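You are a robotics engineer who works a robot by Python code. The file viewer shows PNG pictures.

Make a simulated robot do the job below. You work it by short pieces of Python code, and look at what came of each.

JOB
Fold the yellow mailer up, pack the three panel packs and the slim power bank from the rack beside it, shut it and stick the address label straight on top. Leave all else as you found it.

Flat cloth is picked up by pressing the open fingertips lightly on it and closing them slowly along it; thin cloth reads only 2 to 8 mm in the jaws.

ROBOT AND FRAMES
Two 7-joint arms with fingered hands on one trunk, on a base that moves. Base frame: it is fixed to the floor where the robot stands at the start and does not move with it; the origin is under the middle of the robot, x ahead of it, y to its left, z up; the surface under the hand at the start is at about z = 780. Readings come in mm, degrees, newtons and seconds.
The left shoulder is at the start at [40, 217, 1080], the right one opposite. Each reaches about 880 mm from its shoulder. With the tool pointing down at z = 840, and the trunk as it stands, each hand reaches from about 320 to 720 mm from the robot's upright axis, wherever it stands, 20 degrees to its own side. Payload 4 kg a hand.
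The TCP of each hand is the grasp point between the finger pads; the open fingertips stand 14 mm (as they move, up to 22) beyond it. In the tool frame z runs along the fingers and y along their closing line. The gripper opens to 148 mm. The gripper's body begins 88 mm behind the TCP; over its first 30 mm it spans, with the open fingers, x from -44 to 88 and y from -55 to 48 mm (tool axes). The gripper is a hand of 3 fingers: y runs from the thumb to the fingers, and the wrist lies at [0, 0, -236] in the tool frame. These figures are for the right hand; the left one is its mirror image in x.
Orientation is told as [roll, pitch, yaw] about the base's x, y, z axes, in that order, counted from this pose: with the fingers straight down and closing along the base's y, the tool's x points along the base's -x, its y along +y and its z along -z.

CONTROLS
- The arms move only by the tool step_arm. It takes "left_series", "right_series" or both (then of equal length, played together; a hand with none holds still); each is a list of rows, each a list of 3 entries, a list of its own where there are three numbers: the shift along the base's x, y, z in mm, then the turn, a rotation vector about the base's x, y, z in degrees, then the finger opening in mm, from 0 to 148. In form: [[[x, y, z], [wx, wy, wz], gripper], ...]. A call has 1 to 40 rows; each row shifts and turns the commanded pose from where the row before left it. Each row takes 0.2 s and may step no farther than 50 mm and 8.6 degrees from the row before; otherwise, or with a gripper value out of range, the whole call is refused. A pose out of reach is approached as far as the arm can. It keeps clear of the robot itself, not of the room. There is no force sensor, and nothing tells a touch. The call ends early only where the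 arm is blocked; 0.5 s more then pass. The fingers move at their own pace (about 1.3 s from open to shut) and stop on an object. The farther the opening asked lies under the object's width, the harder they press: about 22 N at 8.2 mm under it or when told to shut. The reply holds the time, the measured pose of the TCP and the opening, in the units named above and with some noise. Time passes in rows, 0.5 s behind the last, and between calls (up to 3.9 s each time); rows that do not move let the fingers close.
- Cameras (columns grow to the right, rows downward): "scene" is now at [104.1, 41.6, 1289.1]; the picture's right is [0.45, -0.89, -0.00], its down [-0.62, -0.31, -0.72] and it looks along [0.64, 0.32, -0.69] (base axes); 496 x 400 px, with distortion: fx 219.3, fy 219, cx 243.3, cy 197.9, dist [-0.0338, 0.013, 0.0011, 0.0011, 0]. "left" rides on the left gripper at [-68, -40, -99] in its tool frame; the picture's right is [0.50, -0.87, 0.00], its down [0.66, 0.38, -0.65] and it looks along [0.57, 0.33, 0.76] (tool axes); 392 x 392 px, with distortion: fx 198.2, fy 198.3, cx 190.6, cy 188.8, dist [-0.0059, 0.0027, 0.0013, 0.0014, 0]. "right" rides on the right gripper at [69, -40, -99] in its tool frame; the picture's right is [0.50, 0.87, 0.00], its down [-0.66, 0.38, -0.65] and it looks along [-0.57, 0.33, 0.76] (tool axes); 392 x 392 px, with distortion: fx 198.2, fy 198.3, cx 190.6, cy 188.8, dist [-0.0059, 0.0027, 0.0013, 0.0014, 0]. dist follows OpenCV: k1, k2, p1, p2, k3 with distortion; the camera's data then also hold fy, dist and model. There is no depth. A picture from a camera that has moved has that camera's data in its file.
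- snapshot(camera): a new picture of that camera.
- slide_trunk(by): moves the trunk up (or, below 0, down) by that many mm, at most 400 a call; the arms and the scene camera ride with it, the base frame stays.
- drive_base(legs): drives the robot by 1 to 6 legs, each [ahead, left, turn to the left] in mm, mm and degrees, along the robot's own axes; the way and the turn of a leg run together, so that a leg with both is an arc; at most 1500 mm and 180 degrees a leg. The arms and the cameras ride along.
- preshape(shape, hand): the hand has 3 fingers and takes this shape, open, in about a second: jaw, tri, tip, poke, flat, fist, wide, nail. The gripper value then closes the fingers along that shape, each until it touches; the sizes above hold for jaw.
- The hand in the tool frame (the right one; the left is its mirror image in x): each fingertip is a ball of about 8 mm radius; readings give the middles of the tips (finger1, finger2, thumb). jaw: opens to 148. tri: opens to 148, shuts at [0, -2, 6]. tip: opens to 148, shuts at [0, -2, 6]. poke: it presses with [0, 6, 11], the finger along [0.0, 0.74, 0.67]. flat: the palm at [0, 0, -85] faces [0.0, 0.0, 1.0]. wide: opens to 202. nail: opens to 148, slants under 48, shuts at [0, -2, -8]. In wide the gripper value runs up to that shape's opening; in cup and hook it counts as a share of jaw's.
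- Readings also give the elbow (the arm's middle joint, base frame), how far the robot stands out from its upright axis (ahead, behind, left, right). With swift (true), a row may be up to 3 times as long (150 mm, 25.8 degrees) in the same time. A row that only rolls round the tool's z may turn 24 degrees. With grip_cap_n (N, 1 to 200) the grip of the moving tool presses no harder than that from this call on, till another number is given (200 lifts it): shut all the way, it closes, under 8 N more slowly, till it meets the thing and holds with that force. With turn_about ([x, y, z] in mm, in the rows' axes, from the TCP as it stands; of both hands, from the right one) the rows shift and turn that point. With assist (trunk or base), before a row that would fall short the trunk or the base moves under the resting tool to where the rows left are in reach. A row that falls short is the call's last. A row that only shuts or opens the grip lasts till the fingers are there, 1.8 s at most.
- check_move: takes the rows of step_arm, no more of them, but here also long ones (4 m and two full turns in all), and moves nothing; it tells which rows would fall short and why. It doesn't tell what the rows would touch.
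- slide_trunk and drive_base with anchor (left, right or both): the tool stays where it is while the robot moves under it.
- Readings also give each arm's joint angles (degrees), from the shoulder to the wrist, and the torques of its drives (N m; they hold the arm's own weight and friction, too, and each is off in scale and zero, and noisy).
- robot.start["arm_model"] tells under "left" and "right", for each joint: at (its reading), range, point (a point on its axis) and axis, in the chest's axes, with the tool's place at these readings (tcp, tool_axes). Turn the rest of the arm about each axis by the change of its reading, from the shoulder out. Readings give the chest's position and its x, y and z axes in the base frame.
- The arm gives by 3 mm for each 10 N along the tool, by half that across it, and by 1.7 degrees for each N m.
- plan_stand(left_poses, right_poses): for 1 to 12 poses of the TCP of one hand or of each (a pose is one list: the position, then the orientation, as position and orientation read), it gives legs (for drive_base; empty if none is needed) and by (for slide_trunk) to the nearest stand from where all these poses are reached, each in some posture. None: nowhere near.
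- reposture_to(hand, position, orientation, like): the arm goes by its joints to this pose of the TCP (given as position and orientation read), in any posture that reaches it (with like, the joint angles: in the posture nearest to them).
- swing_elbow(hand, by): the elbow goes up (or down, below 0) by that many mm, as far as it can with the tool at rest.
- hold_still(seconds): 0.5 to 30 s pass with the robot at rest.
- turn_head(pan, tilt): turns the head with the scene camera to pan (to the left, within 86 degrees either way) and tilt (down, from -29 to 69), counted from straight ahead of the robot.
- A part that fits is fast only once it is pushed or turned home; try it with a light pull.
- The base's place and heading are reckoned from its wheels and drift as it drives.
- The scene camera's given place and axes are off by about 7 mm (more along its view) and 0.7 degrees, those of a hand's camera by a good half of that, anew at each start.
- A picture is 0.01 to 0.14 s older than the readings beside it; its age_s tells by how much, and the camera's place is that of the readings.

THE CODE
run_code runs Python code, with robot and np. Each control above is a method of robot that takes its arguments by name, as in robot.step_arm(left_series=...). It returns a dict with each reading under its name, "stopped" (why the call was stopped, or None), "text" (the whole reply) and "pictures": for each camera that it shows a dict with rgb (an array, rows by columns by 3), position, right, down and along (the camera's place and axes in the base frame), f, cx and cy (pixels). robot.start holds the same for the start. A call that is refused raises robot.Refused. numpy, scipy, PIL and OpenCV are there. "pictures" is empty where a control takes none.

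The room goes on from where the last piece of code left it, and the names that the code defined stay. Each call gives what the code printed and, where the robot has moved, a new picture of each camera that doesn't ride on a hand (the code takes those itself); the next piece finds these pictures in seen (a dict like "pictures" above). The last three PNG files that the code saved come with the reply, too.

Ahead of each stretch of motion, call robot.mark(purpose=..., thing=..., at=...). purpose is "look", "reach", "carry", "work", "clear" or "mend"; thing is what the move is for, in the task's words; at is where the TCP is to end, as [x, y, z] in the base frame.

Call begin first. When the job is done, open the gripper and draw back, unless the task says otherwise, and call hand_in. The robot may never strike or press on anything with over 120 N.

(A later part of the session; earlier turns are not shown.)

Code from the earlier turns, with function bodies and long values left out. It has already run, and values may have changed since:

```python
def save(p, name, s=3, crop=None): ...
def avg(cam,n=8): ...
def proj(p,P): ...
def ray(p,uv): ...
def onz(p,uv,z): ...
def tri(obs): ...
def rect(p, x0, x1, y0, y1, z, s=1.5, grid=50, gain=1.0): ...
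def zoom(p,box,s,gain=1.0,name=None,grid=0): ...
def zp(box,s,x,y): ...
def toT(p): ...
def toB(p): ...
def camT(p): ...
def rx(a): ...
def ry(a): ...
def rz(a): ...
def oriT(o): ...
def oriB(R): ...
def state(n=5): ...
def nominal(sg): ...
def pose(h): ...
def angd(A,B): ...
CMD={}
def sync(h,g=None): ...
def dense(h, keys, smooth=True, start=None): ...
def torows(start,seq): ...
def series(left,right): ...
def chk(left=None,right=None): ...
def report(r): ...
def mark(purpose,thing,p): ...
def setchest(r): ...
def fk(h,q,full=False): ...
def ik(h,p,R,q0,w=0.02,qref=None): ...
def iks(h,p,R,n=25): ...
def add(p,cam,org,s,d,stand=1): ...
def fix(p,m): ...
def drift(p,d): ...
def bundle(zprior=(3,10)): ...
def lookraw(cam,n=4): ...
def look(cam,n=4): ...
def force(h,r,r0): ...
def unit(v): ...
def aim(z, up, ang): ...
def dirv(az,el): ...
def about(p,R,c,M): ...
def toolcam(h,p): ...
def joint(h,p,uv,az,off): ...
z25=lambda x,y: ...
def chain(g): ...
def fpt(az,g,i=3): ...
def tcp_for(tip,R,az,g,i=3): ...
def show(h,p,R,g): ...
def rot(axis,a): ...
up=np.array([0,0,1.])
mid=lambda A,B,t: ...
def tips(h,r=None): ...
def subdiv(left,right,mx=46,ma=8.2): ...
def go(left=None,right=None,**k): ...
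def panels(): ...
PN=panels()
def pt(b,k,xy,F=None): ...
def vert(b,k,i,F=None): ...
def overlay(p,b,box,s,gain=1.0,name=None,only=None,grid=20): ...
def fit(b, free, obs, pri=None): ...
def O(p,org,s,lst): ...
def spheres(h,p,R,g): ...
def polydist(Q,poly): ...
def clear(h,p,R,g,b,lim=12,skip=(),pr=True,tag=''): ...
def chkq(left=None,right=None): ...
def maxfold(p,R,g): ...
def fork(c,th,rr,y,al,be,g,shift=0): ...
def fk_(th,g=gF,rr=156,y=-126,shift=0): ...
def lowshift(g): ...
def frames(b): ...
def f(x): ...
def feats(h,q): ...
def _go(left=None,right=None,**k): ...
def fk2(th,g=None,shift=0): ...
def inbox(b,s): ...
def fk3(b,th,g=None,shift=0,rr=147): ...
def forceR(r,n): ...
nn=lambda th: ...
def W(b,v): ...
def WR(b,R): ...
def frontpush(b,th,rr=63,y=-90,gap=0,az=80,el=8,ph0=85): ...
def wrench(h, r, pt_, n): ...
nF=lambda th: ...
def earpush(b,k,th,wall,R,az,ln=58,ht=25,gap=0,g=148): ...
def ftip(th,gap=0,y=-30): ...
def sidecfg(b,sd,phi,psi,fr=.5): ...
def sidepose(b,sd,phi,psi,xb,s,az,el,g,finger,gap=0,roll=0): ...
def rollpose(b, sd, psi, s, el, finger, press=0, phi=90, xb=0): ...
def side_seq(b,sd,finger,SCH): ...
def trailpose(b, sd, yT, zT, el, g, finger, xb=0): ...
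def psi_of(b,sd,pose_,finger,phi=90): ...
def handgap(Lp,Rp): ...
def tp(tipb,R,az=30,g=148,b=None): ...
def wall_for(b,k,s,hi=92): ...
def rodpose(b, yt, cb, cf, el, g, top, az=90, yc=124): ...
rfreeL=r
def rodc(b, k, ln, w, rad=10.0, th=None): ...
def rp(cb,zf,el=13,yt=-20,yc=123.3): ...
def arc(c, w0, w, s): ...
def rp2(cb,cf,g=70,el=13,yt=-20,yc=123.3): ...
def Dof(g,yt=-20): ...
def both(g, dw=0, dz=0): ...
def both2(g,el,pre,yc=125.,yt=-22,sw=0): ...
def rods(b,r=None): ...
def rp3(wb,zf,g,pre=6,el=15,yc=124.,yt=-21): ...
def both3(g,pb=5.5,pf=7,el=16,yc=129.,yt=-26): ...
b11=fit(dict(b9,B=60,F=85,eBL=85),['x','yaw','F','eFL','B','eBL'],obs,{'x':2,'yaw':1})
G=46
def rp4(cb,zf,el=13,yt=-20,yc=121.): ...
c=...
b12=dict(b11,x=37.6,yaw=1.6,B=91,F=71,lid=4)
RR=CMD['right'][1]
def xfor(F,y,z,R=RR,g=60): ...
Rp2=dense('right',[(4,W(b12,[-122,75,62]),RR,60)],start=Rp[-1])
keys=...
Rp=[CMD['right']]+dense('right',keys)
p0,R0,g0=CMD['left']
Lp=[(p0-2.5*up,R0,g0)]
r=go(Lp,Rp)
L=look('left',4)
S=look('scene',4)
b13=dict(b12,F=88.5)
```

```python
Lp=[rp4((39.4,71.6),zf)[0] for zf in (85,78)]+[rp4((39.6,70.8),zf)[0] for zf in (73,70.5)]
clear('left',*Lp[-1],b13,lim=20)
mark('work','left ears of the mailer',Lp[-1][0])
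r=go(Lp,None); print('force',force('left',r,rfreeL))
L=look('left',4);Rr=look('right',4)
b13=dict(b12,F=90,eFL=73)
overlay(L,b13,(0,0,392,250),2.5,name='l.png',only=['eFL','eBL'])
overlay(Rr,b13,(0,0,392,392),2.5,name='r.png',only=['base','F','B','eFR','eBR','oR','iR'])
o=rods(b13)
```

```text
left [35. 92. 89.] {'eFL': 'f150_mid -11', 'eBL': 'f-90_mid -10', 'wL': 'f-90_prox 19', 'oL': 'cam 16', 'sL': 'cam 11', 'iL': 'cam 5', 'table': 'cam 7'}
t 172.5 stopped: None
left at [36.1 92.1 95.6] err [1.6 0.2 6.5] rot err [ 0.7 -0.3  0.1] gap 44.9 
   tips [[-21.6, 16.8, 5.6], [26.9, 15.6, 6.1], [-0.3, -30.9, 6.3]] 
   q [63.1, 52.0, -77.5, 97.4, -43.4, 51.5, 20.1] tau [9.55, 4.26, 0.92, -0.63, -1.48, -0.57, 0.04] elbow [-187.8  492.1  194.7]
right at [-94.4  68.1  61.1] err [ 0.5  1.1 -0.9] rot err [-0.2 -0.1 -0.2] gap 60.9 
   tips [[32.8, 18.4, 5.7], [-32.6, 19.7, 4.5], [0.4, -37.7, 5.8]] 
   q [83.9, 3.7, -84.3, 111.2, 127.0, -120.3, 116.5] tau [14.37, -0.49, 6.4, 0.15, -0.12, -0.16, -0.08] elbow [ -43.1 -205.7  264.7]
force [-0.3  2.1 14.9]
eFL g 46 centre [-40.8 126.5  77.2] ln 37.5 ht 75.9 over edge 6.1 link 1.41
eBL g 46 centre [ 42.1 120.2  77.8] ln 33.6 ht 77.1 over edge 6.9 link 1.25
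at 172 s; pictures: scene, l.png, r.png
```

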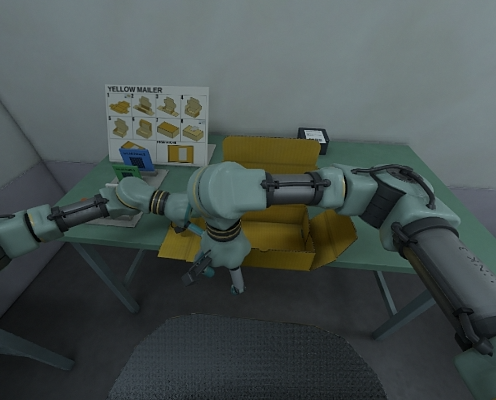

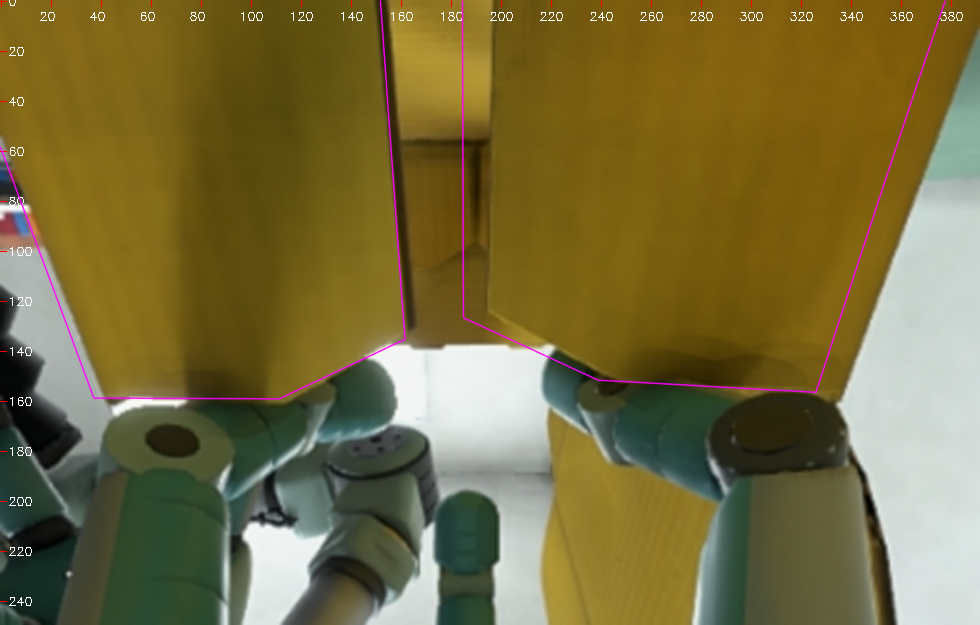

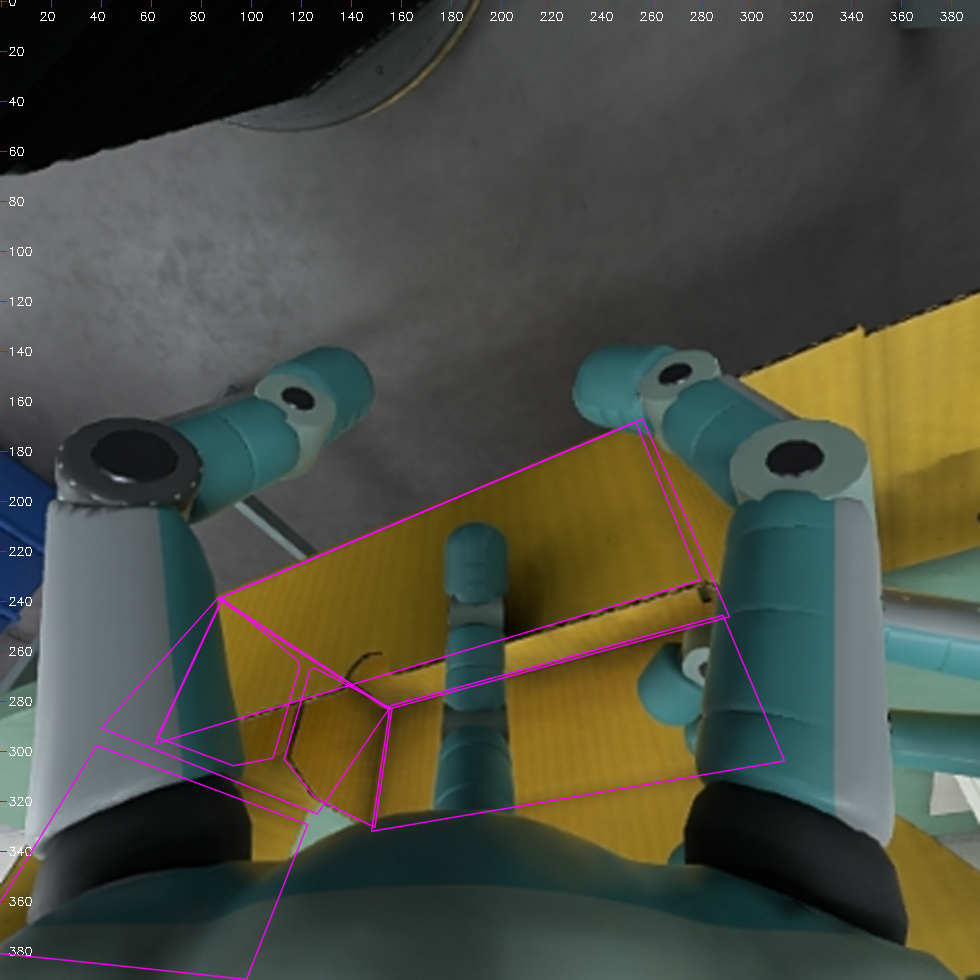

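```python
b13=dict(b13,x=38.5,F=90.5,B=91,lid=6,eFR=86,eBR=86)
XB=-6
def tr(yT,zT,el,g=86,lean=0,xb=XB,b=None):
    b=b or b13
    p,R,g=trailpose(b,'R',yT,zT,el,g,30,xb)
    if lean:
        c=W(b,[xb,-yT,zT]);M=rot(rz(b['yaw'])@np.array([0,1.,0]),-lean);p=c+M@(p-c);R=M@R
    return p,R,g
def ty(phi,zT): return 118.3+(zT-1.25)/np.tan(np.radians(phi))+10.2/np.sin(np.radians(phi))
st=tr(200,48,10)
T1=[(ty(50,48),48,10,50),(ty(60,53),53,10,60),(ty(70,58),58,11,70),(ty(80,63),63,14,80),(ty(87,66),66,20,87),(129,67,28,90),(128.5,67,36,90),(128.5,66,44,90),(128.5,65,52,90),(128.5,63,60,90),(128.5,61,68,90),(128.5,58,75,90),(128.5,55,80,90)]
for yT,zT,el,phi in T1:
    s=tr(yT,zT,el,lean=max(0,(el-40)/8)); ps=psi_of(b13,'R',s,30,phi)
    print(round(yT,1),zT,el,phi,ps,end=' '); clear('right',*s,sidecfg(b13,'R',phi,max(26,ps[0]) if ps else 26),lim=14)
p0,R0,g0=CMD['right']
keys=[(2,W(b13,[-148,45,68]),RR,66),(4,W(b13,[-160,-100,88]),mid(RR,st[1],.35),86),(4,W(b13,[-110,-225,88]),mid(RR,st[1],.8),86),(3,W(b13,[-40,-222,76]),st[1],86),(2,*st)]
Rp0=dense('right',keys)
for s in Rp0: clear('right',*s,b13,lim=22)
Rp1=dense('right',[(1 if i else 2,*tr(yT,zT,el,lean=max(0,(el-40)/8))) for i,(yT,zT,el,phi) in enumerate(T1)],start=st)
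print(chkq(None,Rp0+Rp1))
```

```text
170.8 48 10 50 (np.float64(61.0), np.float64(56.5))  right [  37. -177.   74.] {'oR': 'f-90_tip 0', 'sR': 'f-90_tip 2', 'iR': 'f30_tip -0'}
160.0 53 10 60 (np.float64(51.5), np.float64(53.7))  right [  37. -166.   79.] {'oR': 'f-90_tip 0', 'sR': 'f-90_tip 4', 'iR': 'f30_tip -0'}
149.8 58 11 70 (np.float64(40.5), np.float64(52.6))  right [  37. -155.   84.] {'oR': 'f150_tip 0', 'sR': 'f-90_tip 6', 'iR': 'f30_tip -0'}
139.5 63 14 80 (np.float64(31.0), np.float64(53.4))  right [  36. -144.   89.] {'eFR': 'f-90_tip 12', 'eBR': 'f150_tip 11', 'oR': 'f150_tip 0', 'sR': 'f150_tip 5', 'iR': 'f30_tip -0'}
131.9 66 20 87 (np.float64(29.0), np.float64(54.4))  right [  36. -133.   92.] {'eFR': 'f-90_tip 4', 'eBR': 'f150_tip 4', 'oR': 'f-90_tip 0', 'sR': 'f-90_tip 5', 'iR': 'f30_tip -0'}
129 67 28 90 (np.float64(35.0), np.float64(54.1))  right [  36. -127.   92.] {'eFR': 'f-90_tip 2', 'eBR': 'f150_tip 1', 'oR': 'f-90_tip 1', 'sR': 'f-90_tip 5', 'iR': 'f30_tip -0'}
128.5 67 36 90 (np.float64(46.0), np.float64(53.8))  right [  36. -123.   91.] {'eFR': 'f-90_tip 1', 'eBR': 'f150_tip 0', 'oR': 'f-90_tip 0', 'sR': 'f-90_tip 4', 'iR': 'f30_tip -0'}
128.5 66 44 90 (np.float64(57.5), np.float64(53.1))  right [  36. -120.   89.] {'eFR': 'f-90_tip 1', 'eBR': 'f150_tip 0', 'oR': 'f150_tip 0', 'sR': 'f150_tip 5', 'iR': 'f30_tip -0'}
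128.5 65 52 90 (np.float64(69.0), np.float64(53.0))  right [  35. -117.   85.] {'eFR': 'f-90_tip 1', 'eBR': 'f150_tip 0', 'wR': 'f150_prox 14', 'oR': 'f-90_tip 0', 'sR': 'f150_tip 5', 'iR': 'f30_tip -0'}
128.5 63 60 90 (np.float64(81.0), np.float64(53.4))  right [  35. -114.   81.] {'eFR': 'f-90_tip 1', 'eBR': 'f150_tip 0', 'wR': 'f150_prox 13', 'oR': 'f150_tip 0', 'sR': 'f150_tip 6', 'iR': 'f30_tip -0'}
128.5 61 68 90 (np.float64(93.0), np.float64(54.8))  right [  35. -112.   76.] {'eFR': 'f-90_tip 1', 'eBR': 'f150_tip 0', 'wR': 'f150_prox 13', 'oR': 'f-90_tip 0', 'sR': 'f150_tip 6', 'iR': 'f30_tip -0'}
128.5 58 75 90 (np.float64(104.0), np.float64(57.1))  right [  35. -110.   70.] {'eFR': 'f-90_tip 1', 'eBR': 'f150_tip 0', 'wR': 'f150_prox 14', 'oR': 'f150_tip 0', 'sR': 'f150_tip 6', 'iR': 'f30_tip -0'}
128.5 55 80 90 (np.float64(112.5), np.float64(59.5))  right [  35. -109.   65.] {'eFR': 'f-90_tip 1', 'eBR': 'f150_tip 0', 'oR': 'f-90_tip 0', 'sR': 'f150_tip 6', 'iR': 'f30_tip 0'}
 right [-104.   55.   65.] {'F': 'f150_mid 10'}
 right [-111.   37.   68.] {'F': 'f150_mid 16'}
 right [-114.    9.   73.] {'F': 'f150_mid 19'}
 right [-116.  -30.   80.] {'F': 'f150_mid 21'}
 right [-118.  -71.   86.] {}
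 right [-119. -109.   88.] {}
 right [-114. -147.   88.] {'iR': 'f150_prox 18'}
 right [-101. -187.   88.] {}
 right [ -83. -219.   88.] {}
 right [ -65. -232.   88.] {}
 right [ -44. -232.   85.] {'iR': 'f30_tip 13'}
 right [ -18. -230.   80.] {'iR': 'f30_tip 8'}
 right [   5. -227.   76.] {'iR': 'f30_tip 11'}
 right [  23. -219.   75.] {'iR': 'f30_tip 4'}
 right [  38. -206.   74.] {'iR': 'f30_tip -8'}
every row is in reach
at 172 s; pictures: scene
```

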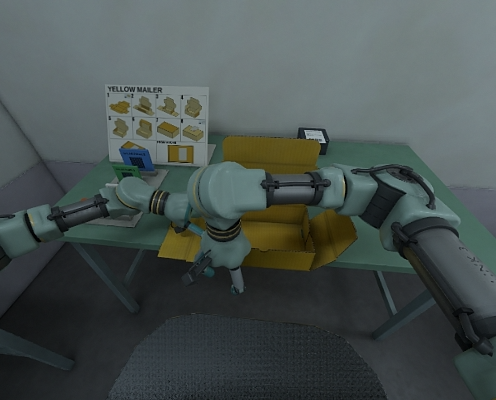

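```python
st=tr(214,48,10)
keys=[(2,W(b13,[-150,45,68]),RR,66),(4,W(b13,[-162,-100,88]),mid(RR,st[1],.35),86),(4,W(b13,[-115,-228,86]),mid(RR,st[1],.8),86),(3,W(b13,[-40,-234,76]),st[1],86),(2,*st)]
Rp0=dense('right',keys)
for s in Rp0[-6:]: clear('right',*s,b13,lim=22)
mark('reach','right side wall of the mailer',Rp0[-1][0])
Rp1=dense('right',[(1 if i else 2,*tr(yT,zT,el,lean=max(0,(el-40)/8))) for i,(yT,zT,el,phi) in enumerate(T1[:8])],start=st)
r=go(None,Rp0); rfreeR=r
mark('work','right side wall of the mailer',Rp1[-1][0])
r=go(None,Rp1)
L=look('left',4);Rr=look('right',4);S=look('scene',4)
c=sidecfg(dict(b13,eFR=90,eBR=90),'R',90,57)
overlay(S,c,(130,90,380,280),4,name='s.png',only=['base','F','B','oR','iR'])
overlay(Rr,c,(0,0,392,392),2.5,name='r.png',only=['base','F','B','eFR','eBR','oR','iR'])
```

```text
right [ -70. -235.   86.] {}
 right [ -47. -237.   83.] {'iR': 'f30_tip 20'}
 right [ -19. -239.   79.] {'iR': 'f30_tip 17'}
 right [   5. -239.   76.] {}
 right [  23. -233.   75.] {'iR': 'f30_tip 18'}
 right [  39. -220.   74.] {'iR': 'f30_tip 5'}
t 177.0 stopped: None
left at [36.3 90.7 97.4] err [ 1.8 -1.2  8.3] rot err [ 0.8  0.7 -0. ] gap 45.7 
   tips [[-26.6, 15.9, 6.2], [26.9, 15.6, 6.1], [-0.3, -30.9, 6.3]] 
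   q [63.8, 51.9, -77.9, 97.1, -43.4, 52.0, 21.1] tau [7.04, 4.91, -0.81, -0.31, -2.22, -0.61, -0.5] elbow [-185.2  490.7  196.1]
right at [  41.  -220.1   74.3] err [ 2.5 -0.3  0.2] rot err [ 0.   0.  -0.1] gap 85.6 
   tips [[44.1, 25.4, 6.1], [-44.4, 25.2, 5.7], [0.3, -50.8, 6.0]] 
   q [34.1, 43.7, -21.4, 76.0, 161.5, -106.5, 13.5] tau [12.47, 8.47, 3.52, 3.75, 1.12, 0.4, 0.03] elbow [-233.8 -453.9   91.6]
t 179.5 stopped: None
left at [34.8 91.9 99.3] err [ 0.3  0.  10.2] rot err [ 1.  -2.1  0.6] gap 45.6 
   tips [[-26.8, 15.8, 5.5], [25.9, 15.8, 6.5], [-0.2, -29.5, 6.1]] 
   q [63.4, 52.5, -77.3, 97.9, -43.8, 50.7, 19.7] tau [6.13, 2.74, -2.17, -0.48, -1.45, -0.12, 0.72] elbow [-189.4  492.9  195.4]
right at [  36.3 -125.8   90.8] err [ 0.8 -6.2  2.3] rot err [ 1.4 -0.3 -0.3] gap 82.4 
   tips [[38.0, 21.7, 5.2], [-44.4, 25.2, 5.7], [0.3, -50.8, 6.0]] 
   q [51.8, 42.8, -39.3, 101.8, 129.6, -98.1, 44.8] tau [13.08, -0.24, 2.74, 4.14, 0.63, 1.36, 0.19] elbow [-171.6 -445.5  145. ]
at 179 s; pictures: scene, s.png, r.png
```

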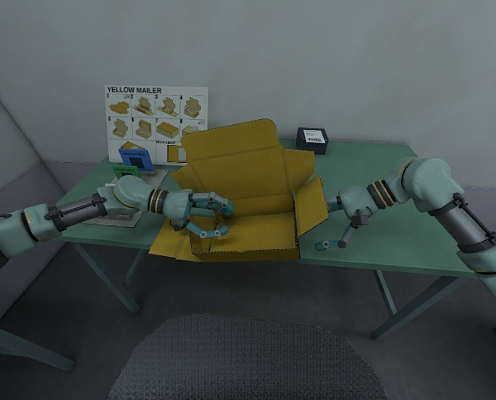

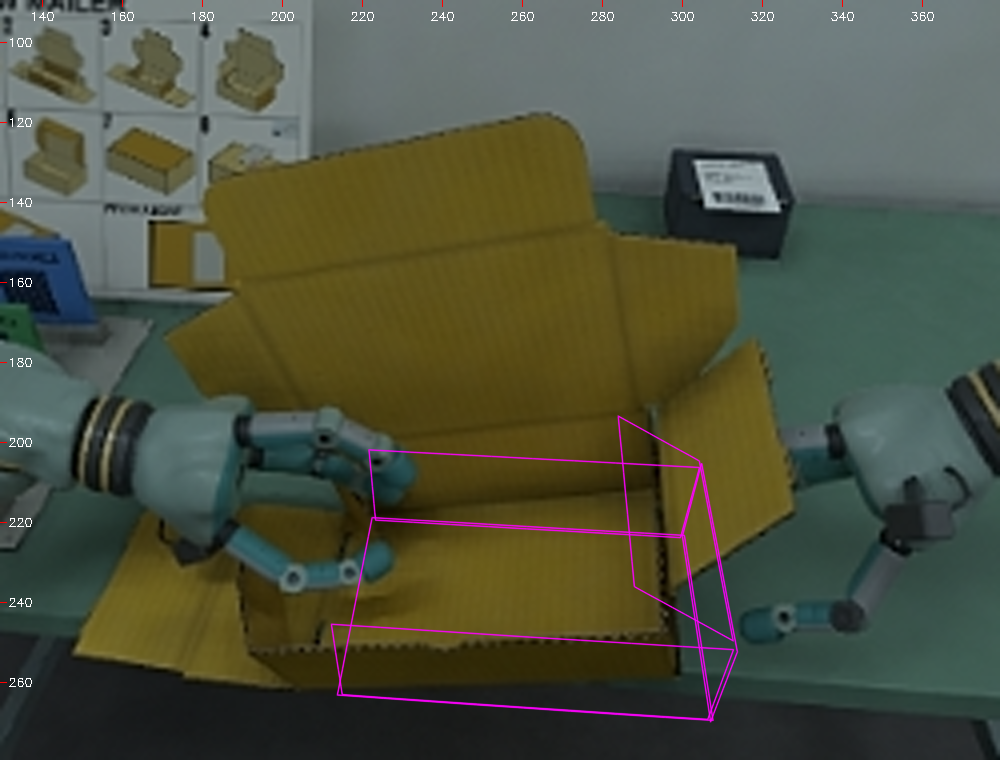

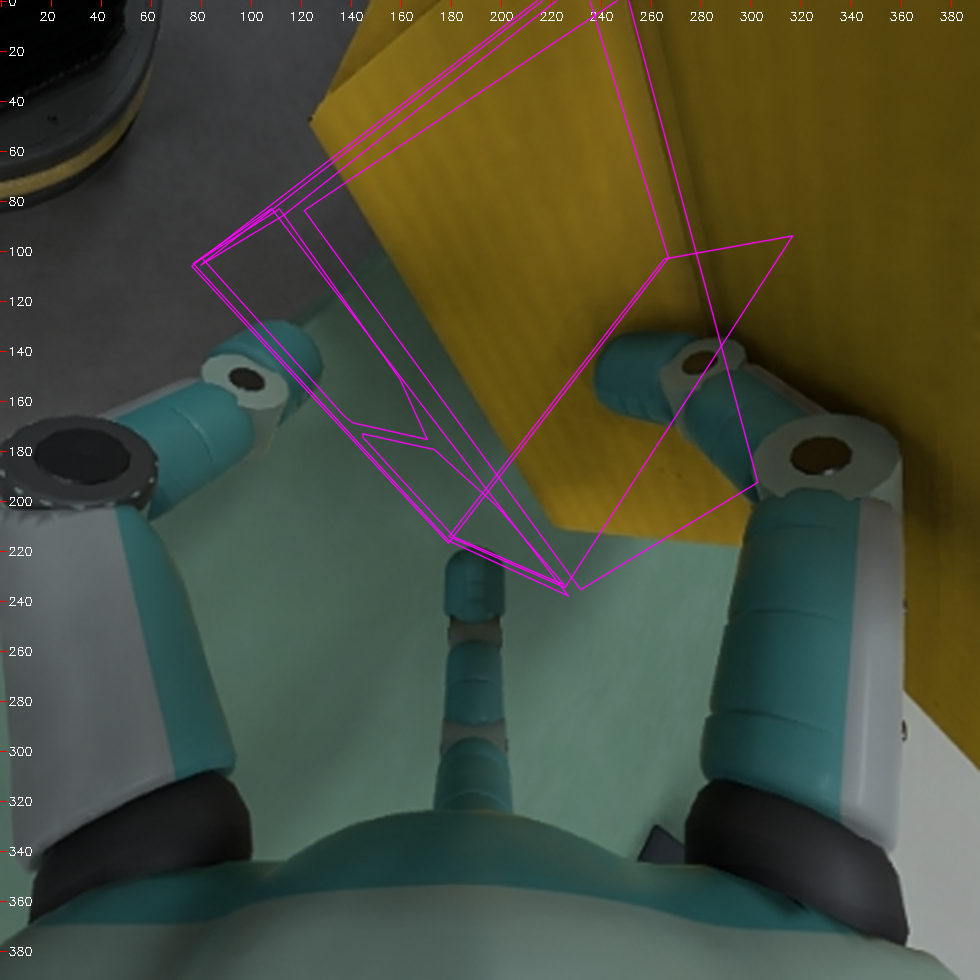

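```python
S9,L9,R9=S,L,Rr
print('L',force('left',r,rfreeL),'R',force('right',r,rfreeR))
zoom(S9,(140,110,350,275),5,1.6,'s.png',10)
zoom(L9,(0,0,392,392),2.5,1.2,'l.png',20)
zoom(S9,(270,170,340,265),10,2.0,'a.png',10)
```

```text
L [ 2.   5.2 18.9] R [ -6.6 -11.5   4.6]
at 179 s; pictures: s.png, l.png, a.png
```

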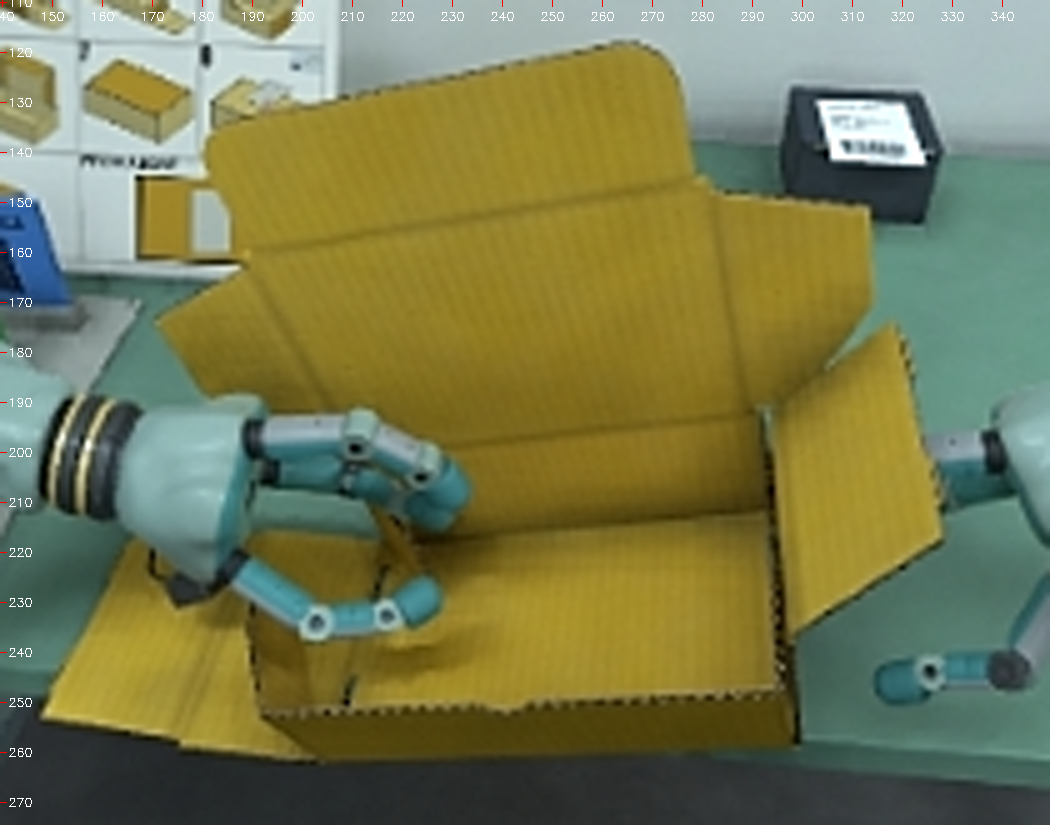

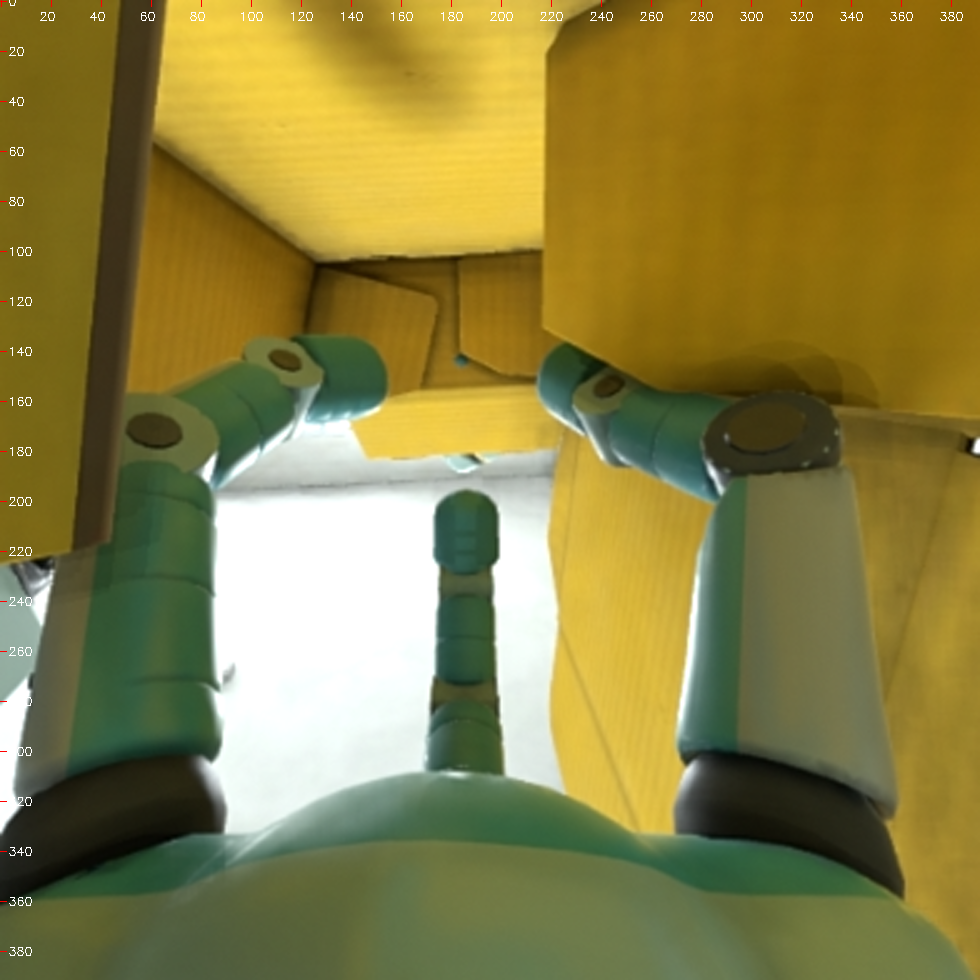

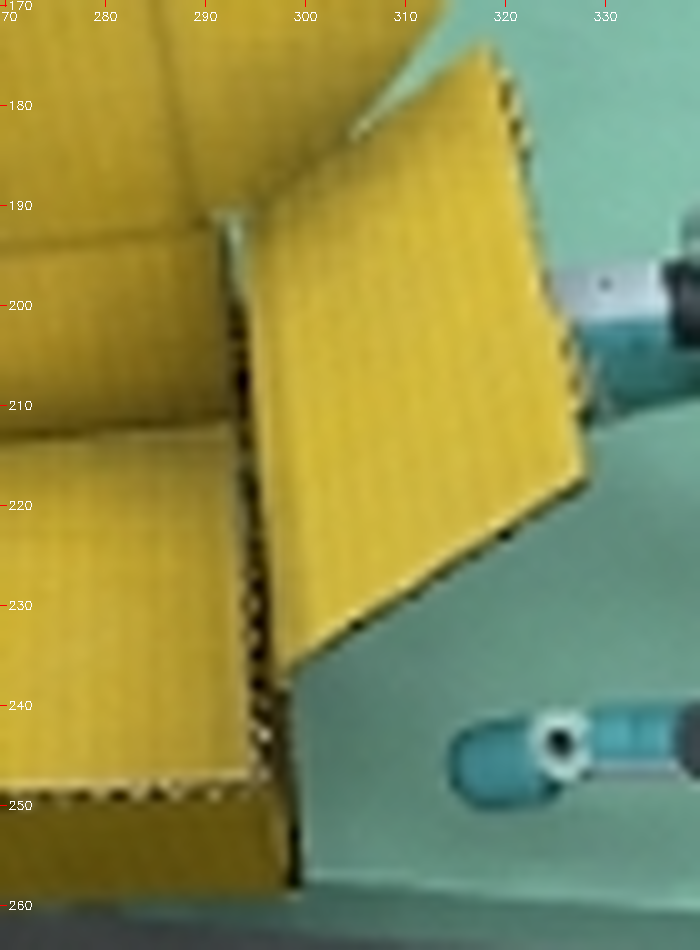

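```python
Rb=list(reversed(Rp1[:-1]))+[st]
mark('mend','right side wall of the mailer',st[0])
r=go(None,Rb)
print('L',force('left',r,rfreeL),'R',force('right',r,rfreeR))
S10=look('scene',4);L10=look('left',4);R10=look('right',4)
zoom(S10,(140,110,370,275),4.5,1.6,'s.png',10)
zoom(L10,(0,0,392,392),2.2,1.2,'l.png',20)
zoom(R10,(0,0,392,392),2.2,1.5,'r.png',20)
```

```text
t 182.0 stopped: None
left at [34.3 90.1 95.3] err [-0.2 -1.8  6.2] rot err [ 0.7 -1.4  0.2] gap 46.5 
   tips [[-26.6, 14.8, 6.3], [25.9, 15.8, 6.5], [-0.2, -31.4, 5.8]] 
   q [63.0, 52.1, -77.4, 97.8, -43.6, 50.8, 19.5] tau [9.49, 5.07, 2.11, -1.65, -0.94, -0.53, 0.49] elbow [-185.7  492.5  196.4]
right at [  40.6 -218.6   73.8] err [ 2.   1.2 -0.4] rot err [ 0.1  0.  -0.1] gap 85.7 
   tips [[43.8, 25.6, 5.7], [-44.4, 25.2, 5.7], [0.3, -50.8, 6.0]] 
   q [34.4, 44.0, -22.3, 76.3, 161.7, -105.5, 12.9] tau [12.23, 9.21, 4.53, 2.77, 1.08, 0.33, 0.01] elbow [-231.8 -457.7   91.1]
L [-0.5 -0.5 12.2] R [-0.   3.6 -0.3]
at 182 s; pictures: scene, s.png, l.png, r.png
```

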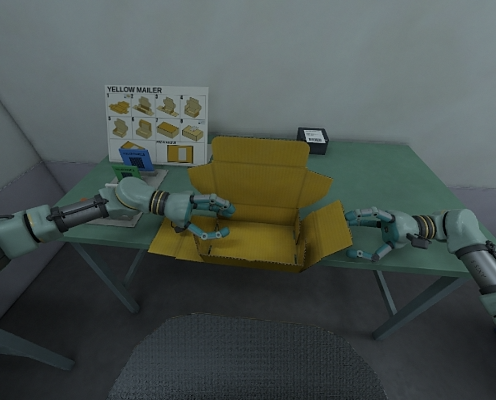

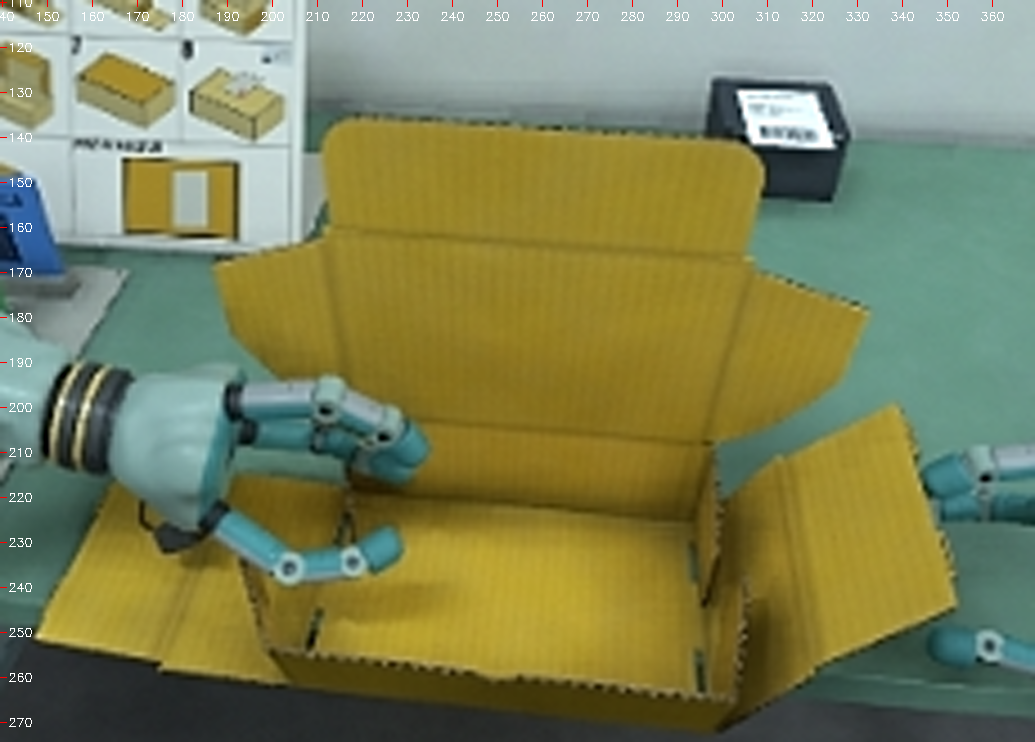

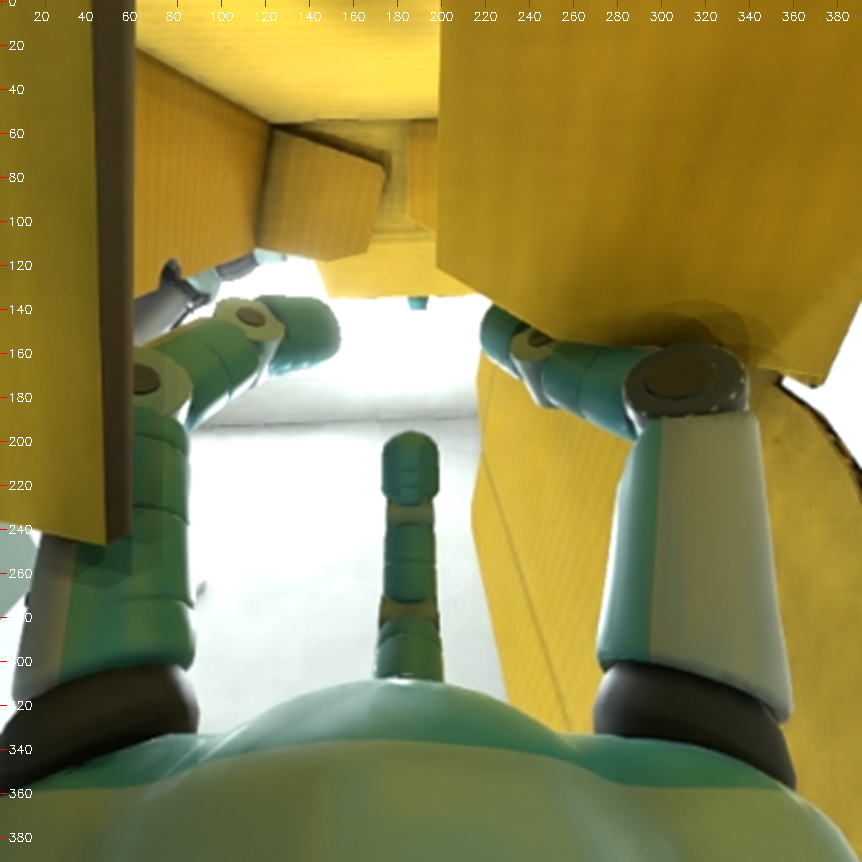

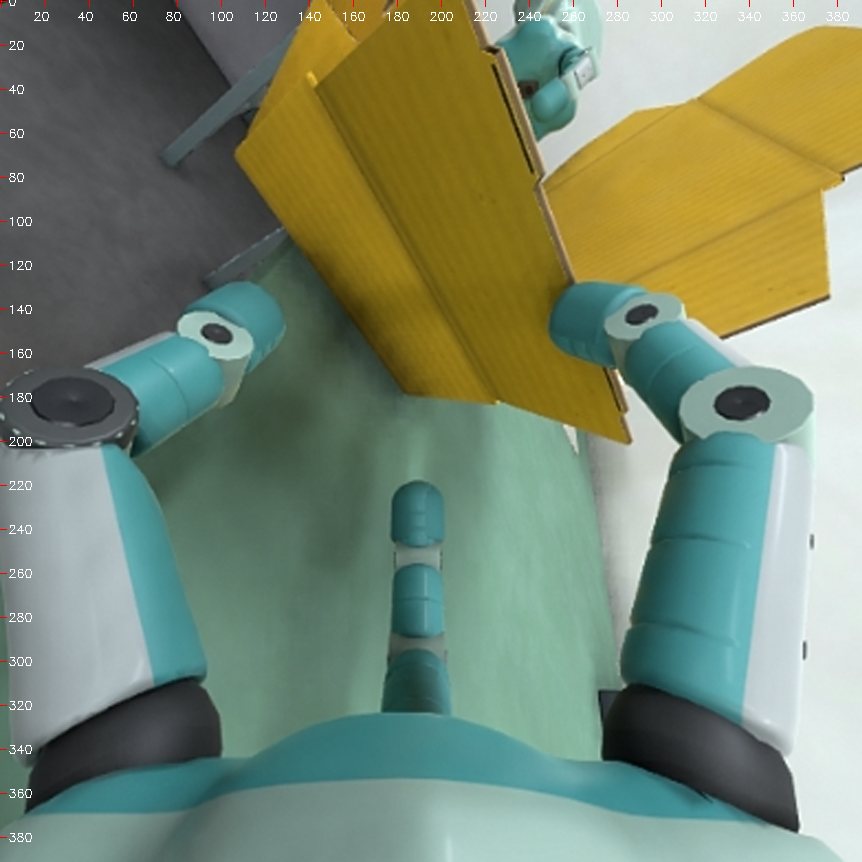

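```python
so=(140,110);
obs=O(S10,so,4.5,[('iL',(-70.5,274.3),(36,636)),('oL',(-77,194.5),(160,668)),('F',(-151.7,115.5,-1),(271,648)),('F',(-151.7,-115.5,-1),(733,697)),('base',(-76.7,-118.3,-2.5),(722,731)),('iR',(-70.5,-274.3),(957,604)),('iR',(70.5,-274.3),(895,404)),('oR',(77,-194.5),(780,457)),('oR',(-77,-194.5),(812,671)),('wL',(269.7,174.5),(214,266)),('wR',(269.7,-174.5),(869,309)),('lid',(299.7,-108.5),(750,258)),('lid',(299.7,108.5),(326,228)),('B',(151.7,-115.5),(716,442)),('eFL',(-133.7,189,-1),(240,556)),('eFR',(-133.7,-189,-1),(745,578)),('eBR',(133.7,-189,-1),(716,560))])
obs+=O(R10,(0,0),2.2,[('iR',(70.5,-274.3,-2.5),(627,444)),('oR',(77,-194.5,-2.5),(496,404)),('oR',(-77,-194.5,-2.5),(306,73)),('oR',(77,-118.3,-2.5),(404,394)),('oR',(-77,-118.3,-2.5),(235,153)),('wR',(269.7,-174.5),(829,295)),('lid',(299.7,-108.5),(843,177))])
obs+=O(L10,(0,0),2.2,[('eFL',(-133.7,189,-2.5),(106,545)),('eFL',(-133.7,189,0),(130,534)),('eBL',(133.7,189,-2.5),(437,267)),('eBL',(149.7,115.5,-2.5),(825,384)),('eFR',(-133.7,-189),(367,252))])
b14=fit(dict(b13,y=15,yaw=-2,F=73,eFL=55,eBL=95,oR=53,sR=-2,iR=-2,eFR=86,eBR=86),['x','y','yaw','F','B','lid','wR','eFL','eBL','eFR','eBR','oR','sR','iR'],obs,{'sR':4,'iR':4})
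overlay(S10,b14,(130,110,380,280),4,name='s.png')
overlay(L10,b14,(0,0,392,392),2,name='l.png',only=['eFL','eBL','eFR','F'])
o=rods(b14)
c=dict(b14,x=0,y=0,yaw=0)
for k in ('eFL','eBL'): print(k,[np.round(vert(c,k,i),1).tolist() for i in (2,3,4,5)])
p,R=pose('left')
for a in (150,-90): print(a,[np.round(rz(-b14['yaw'])@(p+R@fpt(a,46,i)-[b14['x'],b14['y'],0]),1).tolist() for i in (3,2,1,0)])
clear('left',p,R,46,b14,lim=15)
```

```text
{'x': 33.9, 'y': 18.6, 'yaw': -1.0, 'F': 73.8, 'B': 91.2, 'lid': 6.0, 'wR': -1.6, 'eFL': 59.4, 'eBL': 112.5, 'eFR': 80.4, 'eBR': 89.3, 'oR': 58.4, 'sR': -5.6, 'iR': -5.9} rms 1.31
eFL g 45 centre [-50.7 118.6  76.9] ln 41.2 ht 65.4 over edge -4.1 link 2.00
eBL g 47 centre [ 40.9 101.3  78.4] ln 37.0 ht 77.8 over edge 8.0 link 1.37
eFL [[-16.7, 151.8, 23.9], [-31.2, 151.8, 73.8], [-56.0, 138.6, 79.1], [-96.4, 114.4, 71.5]]
eBL [[9.2, 86.2, 4.8], [8.1, 86.2, 56.8], [31.9, 96.1, 69.3], [75.7, 114.3, 74.2]]
150 [[-27.0, 68.4, 78.1], [-38.5, 86.1, 75.8], [-51.0, 118.7, 76.8], [-36.2, 165.0, 98.5]]
-90 [[26.6, 70.3, 79.6], [36.9, 88.8, 77.9], [47.0, 122.2, 79.5], [27.8, 167.3, 100.3]]
 left [34. 90. 95.] {'eFL': 'f150_prox -1', 'eBL': 'f-90_mid -3', 'oL': 'cam 13', 'sL': 'cam 12', 'iL': 'cam 13', 'table': 'cam 15'}
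at 182 s; pictures: s.png, l.png
```

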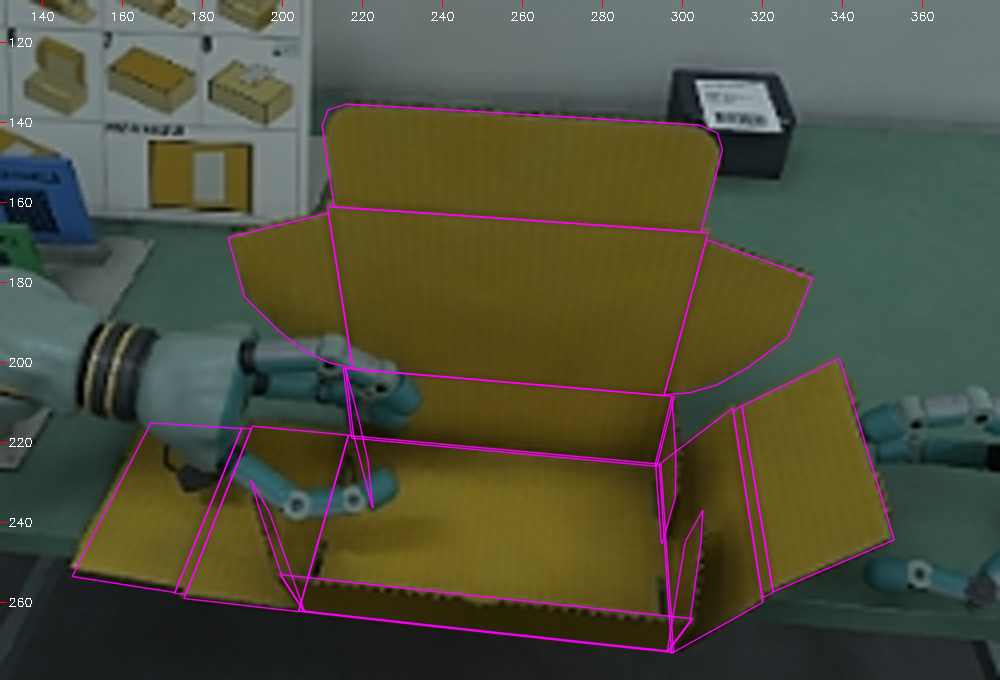

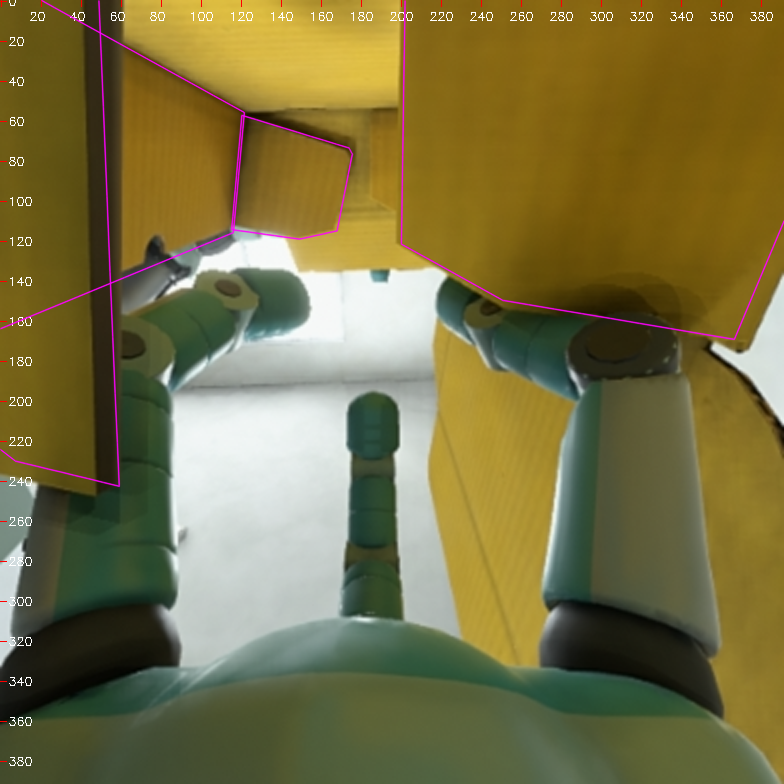

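```python
def panelgap(b,k1,ks):
    F=frames(b);poly=[vert(b,k1,i,F) for i in range(len(PN[k1][3]))]
    P=np.array([poly[i]*(1-t)+poly[(i+1)%len(poly)]*t for i in range(len(poly)) for t in np.linspace(0,1,25)])
    out={}
    for k in ks:
        Rk,t=F[k];q=(P-t)@Rk;ins=polydist(np.c_[q[:,:2],np.full(len(q),-1.25)],PN[k][3])<1.5
        if ins.any(): out[k]=round(float(q[ins,2].min()),1)
    return out
for B in (91,88,86,84):
    print(B,[panelgap(sidecfg(dict(b14,B=B,wR=0),'R',ph,ps),'iR',['wR','lid']) for ph,ps in ((65,0),(75,10),(85,20),(90,30),(90,70))])
b4=b14;b11=b14
def rp5(cb,zf,yc,el=13,yt=-22):
    D=Dof(46,yt);dz=zf-cb[1]
    return rodpose(b14,yt,cb,(cb[0]-np.sqrt(D*D-dz*dz),zf),el,46,30,yc=yc)
s,_=rp5((40.9,71.9),71,102.5);print(s[0],CMD['left'][0],angd(s[1],CMD['left'][1]))
Lp=[rp5(*a)[0] for a in (((41.5,72.5),80,102.5),((43,73.5),89,103),((44.5,74.5),95,107),((45.5,75.5),97,112),((46,76.2),97,116.5),((46.3,76.5),97,119))]
b15=dict(b14,B=86,eBL=85,eFL=66,F=71)
clear('left',*Lp[-1],b15,lim=20)
RP=WR(b14,aim(dirv(68,18),np.cos(np.radians(18))*up+np.sin(np.radians(18))*dirv(68,0),30))
def push(xt,y=45,z=58): return (tcp_for(W(b14,[xt,y,z]),RP,150,86),RP,86)
p0,R0,g0=CMD['right']
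keys=[(3,W(b14,[-75,-262,84]),mid(R0,RP,.4),86),(3,W(b14,[-160,-190,92]),RP,86),(4,push(-128,10)[0],RP,86),(2,*push(-116))]
Rp=dense('right',keys)
for s in Rp: clear('right',*s,b15,lim=22)
for x in (-104,-96,-92,-90,-88): clear('right',*push(x),dict(b15,F=90),lim=25)
show('right',*push(-89))
print(chkq(None,Rp+[push(-100),push(-89)]))
```

```text
91 [{'wR': 137.7}, {'wR': -6.0}, {'wR': -5.5, 'lid': -5.9}, {'wR': -1.5, 'lid': -5.0}, {'wR': -0.1, 'lid': -0.2}]
88 [{}, {'wR': 2.1}, {'wR': 2.2, 'lid': 2.1}, {'wR': 3.7, 'lid': 2.6}, {'wR': 4.1, 'lid': 4.2}]
86 [{}, {'wR': 7.0}, {'wR': 6.9, 'lid': 7.2}, {'wR': 6.9, 'lid': 7.0}, {'wR': 7.0, 'lid': 7.0}]
84 [{}, {'wR': 10.0}, {'wR': 9.8, 'lid': 11.8}, {'wR': 9.8, 'lid': 10.2}, {'wR': 9.8, 'lid': 9.9}]
[34.4 94.3 89.8] [34.5 91.9 89.1] [-0.  -0.4 -1.8]
 left [ 46. 111. 105.] {'eFL': 'f150_prox 9', 'eBL': 'f-90_mid -7', 'wL': 'body 18'}
 right [  11. -235.   78.] {'iR': 'f30_tip 16'}
 right [ -17. -241.   81.] {}
 right [ -45. -242.   84.] {}
 right [ -79. -230.   87.] {}
 right [-113. -202.   91.] {}
 right [-129. -169.   92.] {}
 right [-131. -121.   91.] {}
 right [-133.  -55.   88.] {'F': 'f150_mid 15', 'eFR': 'f150_mid 15'}
 right [-133.    8.   85.] {'F': 'f150_mid 18'}
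 right [-134.   50.   84.] {'F': 'f150_mid 19'}
 right [-130.   72.   84.] {'F': 'f150_mid 16'}
 right [-121.   85.   84.] {'F': 'f150_mid 8'}
 right [-109.   85.   84.] {'F': 'f150_tip 17'}
 right [-101.   84.   84.] {'F': 'f150_tip 9'}
 right [-97.  84.  84.] {'F': 'f150_tip 5'}
 right [-95.  84.  84.] {'F': 'f150_tip 3'}
 right [-93.  84.  84.] {'F': 'f150_tip 1'}
  finger 30 [-85.8 104.1 130.8] [-91.7  90.2 144.2] [-103.6   62.1  159.7] [-124.2   13.4  148. ]
  finger 150 [-54.3  65.1  58. ] [-55.2  45.   59.8] [-63.8  12.8  67.8] [-101.4  -14.9   95.3]
  finger -90 [-135.7   99.6   58. ] [-149.5   84.9   59.8] [-166.6   56.3   67.8] [-160.4   10.1   95.3]
  cam [-192.7   28.9  155. ] wrist [-181.7 -122.3  157. ]
right hand would fall short: row 7, 8, 9, 10, 11, 12, 13, 14 (row 7: joint 4 at its end (1 is at the shoulder); short by 13.0 mm and 0.0 degrees; another posture of the arm reaches the last pose; with assist the robot looks for a place from which the rows are in reach)
at 182 s; pictures: scene
```

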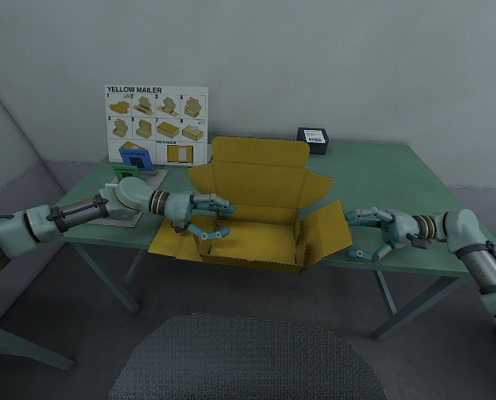

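```python
for az,el in ((85,50),(85,62),(90,75)):
    RP=WR(b14,aim(dirv(az,el),np.cos(np.radians(el))*up+np.sin(np.radians(el))*dirv(az,0),30))
    def push(xt,y=30,z=60): return (tcp_for(W(b14,[xt,y,z]),RP,150,86),RP,86)
    keys=[(3,W(b14,[-78,-262,86]),mid(R0,RP,.25),86),(3,W(b14,[-165,-180,95]),mid(R0,RP,.7),86),(4,push(-130,0,66)[0],RP,86),(2,*push(-120))]
    Rp=dense('right',keys)
    print(az,el,[clear('right',*s,b15,lim=12,pr=False) for s in Rp])
    print([clear('right',*push(x),dict(b15,F=90),lim=25,pr=False) for x in (-96,-92,-89)])
    print(chkq(None,Rp+[push(-100),push(-89)]), handgap([Lp[-1]],Rp+[push(-89)]))
```

```text
85 50 [{}, {}, {}, {}, {}, {}, {}, {'F': 'f150_mid 10'}, {}, {}, {'F': 'f150_mid 10'}, {'F': 'f150_mid 3'}]
[{'F': 'f150_mid 2'}, {'F': 'f150_mid -2'}, {'F': 'f150_mid -5'}]
right hand would fall short: row 8, 9 (row 8: joint 4 at its end (1 is at the shoulder); short by 20.0 mm and 1.0 degrees; another posture of the arm reaches the last pose; with assist the robot looks for a place from which the rows are in reach) 79
85 62 [{}, {}, {}, {}, {}, {}, {}, {'F': 'f150_mid 12'}, {}, {}, {'F': 'f150_mid 10'}, {'F': 'f150_mid 2'}]
[{'F': 'f150_mid 3'}, {'F': 'f150_mid -1'}, {'F': 'f150_mid -4'}]
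right hand would fall short: row 8 (row 8: joint 4 at its end (1 is at the shoulder); short by 41.0 mm and 3.0 degrees; another posture of the arm reaches the last pose; with assist the robot looks for a place from which the rows are in reach) 74
90 75 [{}, {}, {}, {}, {}, {}, {}, {}, {}, {}, {'F': 'f150_mid 10'}, {'F': 'f150_mid 2'}]
[{'F': 'f150_mid 2'}, {'F': 'f150_mid -2'}, {'F': 'f150_mid -5'}]
every row is in reach 76
at 182 s; pictures: scene
```

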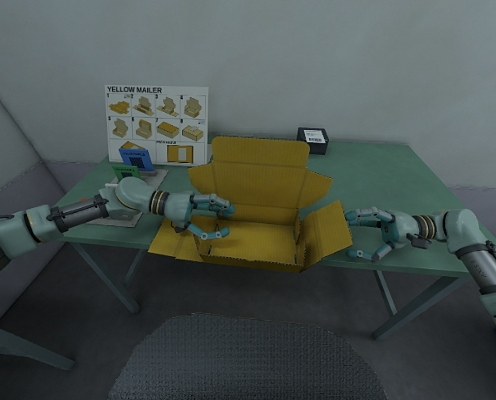

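```python
keys=[(3,W(b14,[-78,-262,86]),mid(R0,RP,.25),86),(3,W(b14,[-165,-180,95]),mid(R0,RP,.7),86),(4,push(-132,5,66)[0],RP,86),(2,*push(-125,40))]
Rp=dense('right',keys)
mark('mend','front wall of the mailer',Rp[-1][0])
r=go(Lp,Rp); print('L',force('left',r,rfreeL))
S11=look('scene',4);L11=look('left',4);R11=look('right',4)
overlay(L11,b15,(0,0,392,250),2.5,name='l.png',only=['eFL','eBL'])
overlay(S11,b15,(130,110,380,280),4,name='s.png')
overlay(R11,b15,(0,0,392,392),2.2,name='r.png',only=['base','F','B','eFR','eBR','oR','iR'])
o=rods(b15)
```

```text
t 187.0 stopped: None
left at [ 45.3 110.7 109. ] err [-0.8  0.1  4.5] rot err [ 0.5 -0.6  0.4] gap 46.3 
   tips [[-26.6, 14.8, 6.3], [25.9, 15.8, 6.5], [0.0, -31.0, 6.3]] 
   q [67.9, 50.6, -80.1, 89.5, -42.2, 64.0, 26.7] tau [13.94, 3.73, 4.73, -0.01, -0.44, -0.4, 0.3] elbow [-174.5  484.5  207.5]
right at [-131.6   85.5   71.7] err [ 2.6  1.  -0.7] rot err [-0.1 -0.1  0.1] gap 85.8 
   tips [[43.8, 25.6, 5.7], [-44.4, 25.2, 5.7], [0.3, -50.8, 6.0]] 
   q [76.8, 7.8, -76.5, 124.5, 116.6, -114.4, 122.1] tau [13.64, -0.3, 5.38, 0.83, 0.1, 0.16, 0.02] elbow [ -50.1 -230.6  221.9]
L [-0.3  0.4  6.1]
eFL g 45 centre [-42.  140.7 103.9] ln 70.7 ht 85.8 over edge 27.5 link 2.00
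eBL g 46 centre [ 45.3 118.7  81.6] ln 37.1 ht 78.0 over edge 8.1 link 1.31
at 187 s; pictures: scene, l.png, s.png, r.png
```

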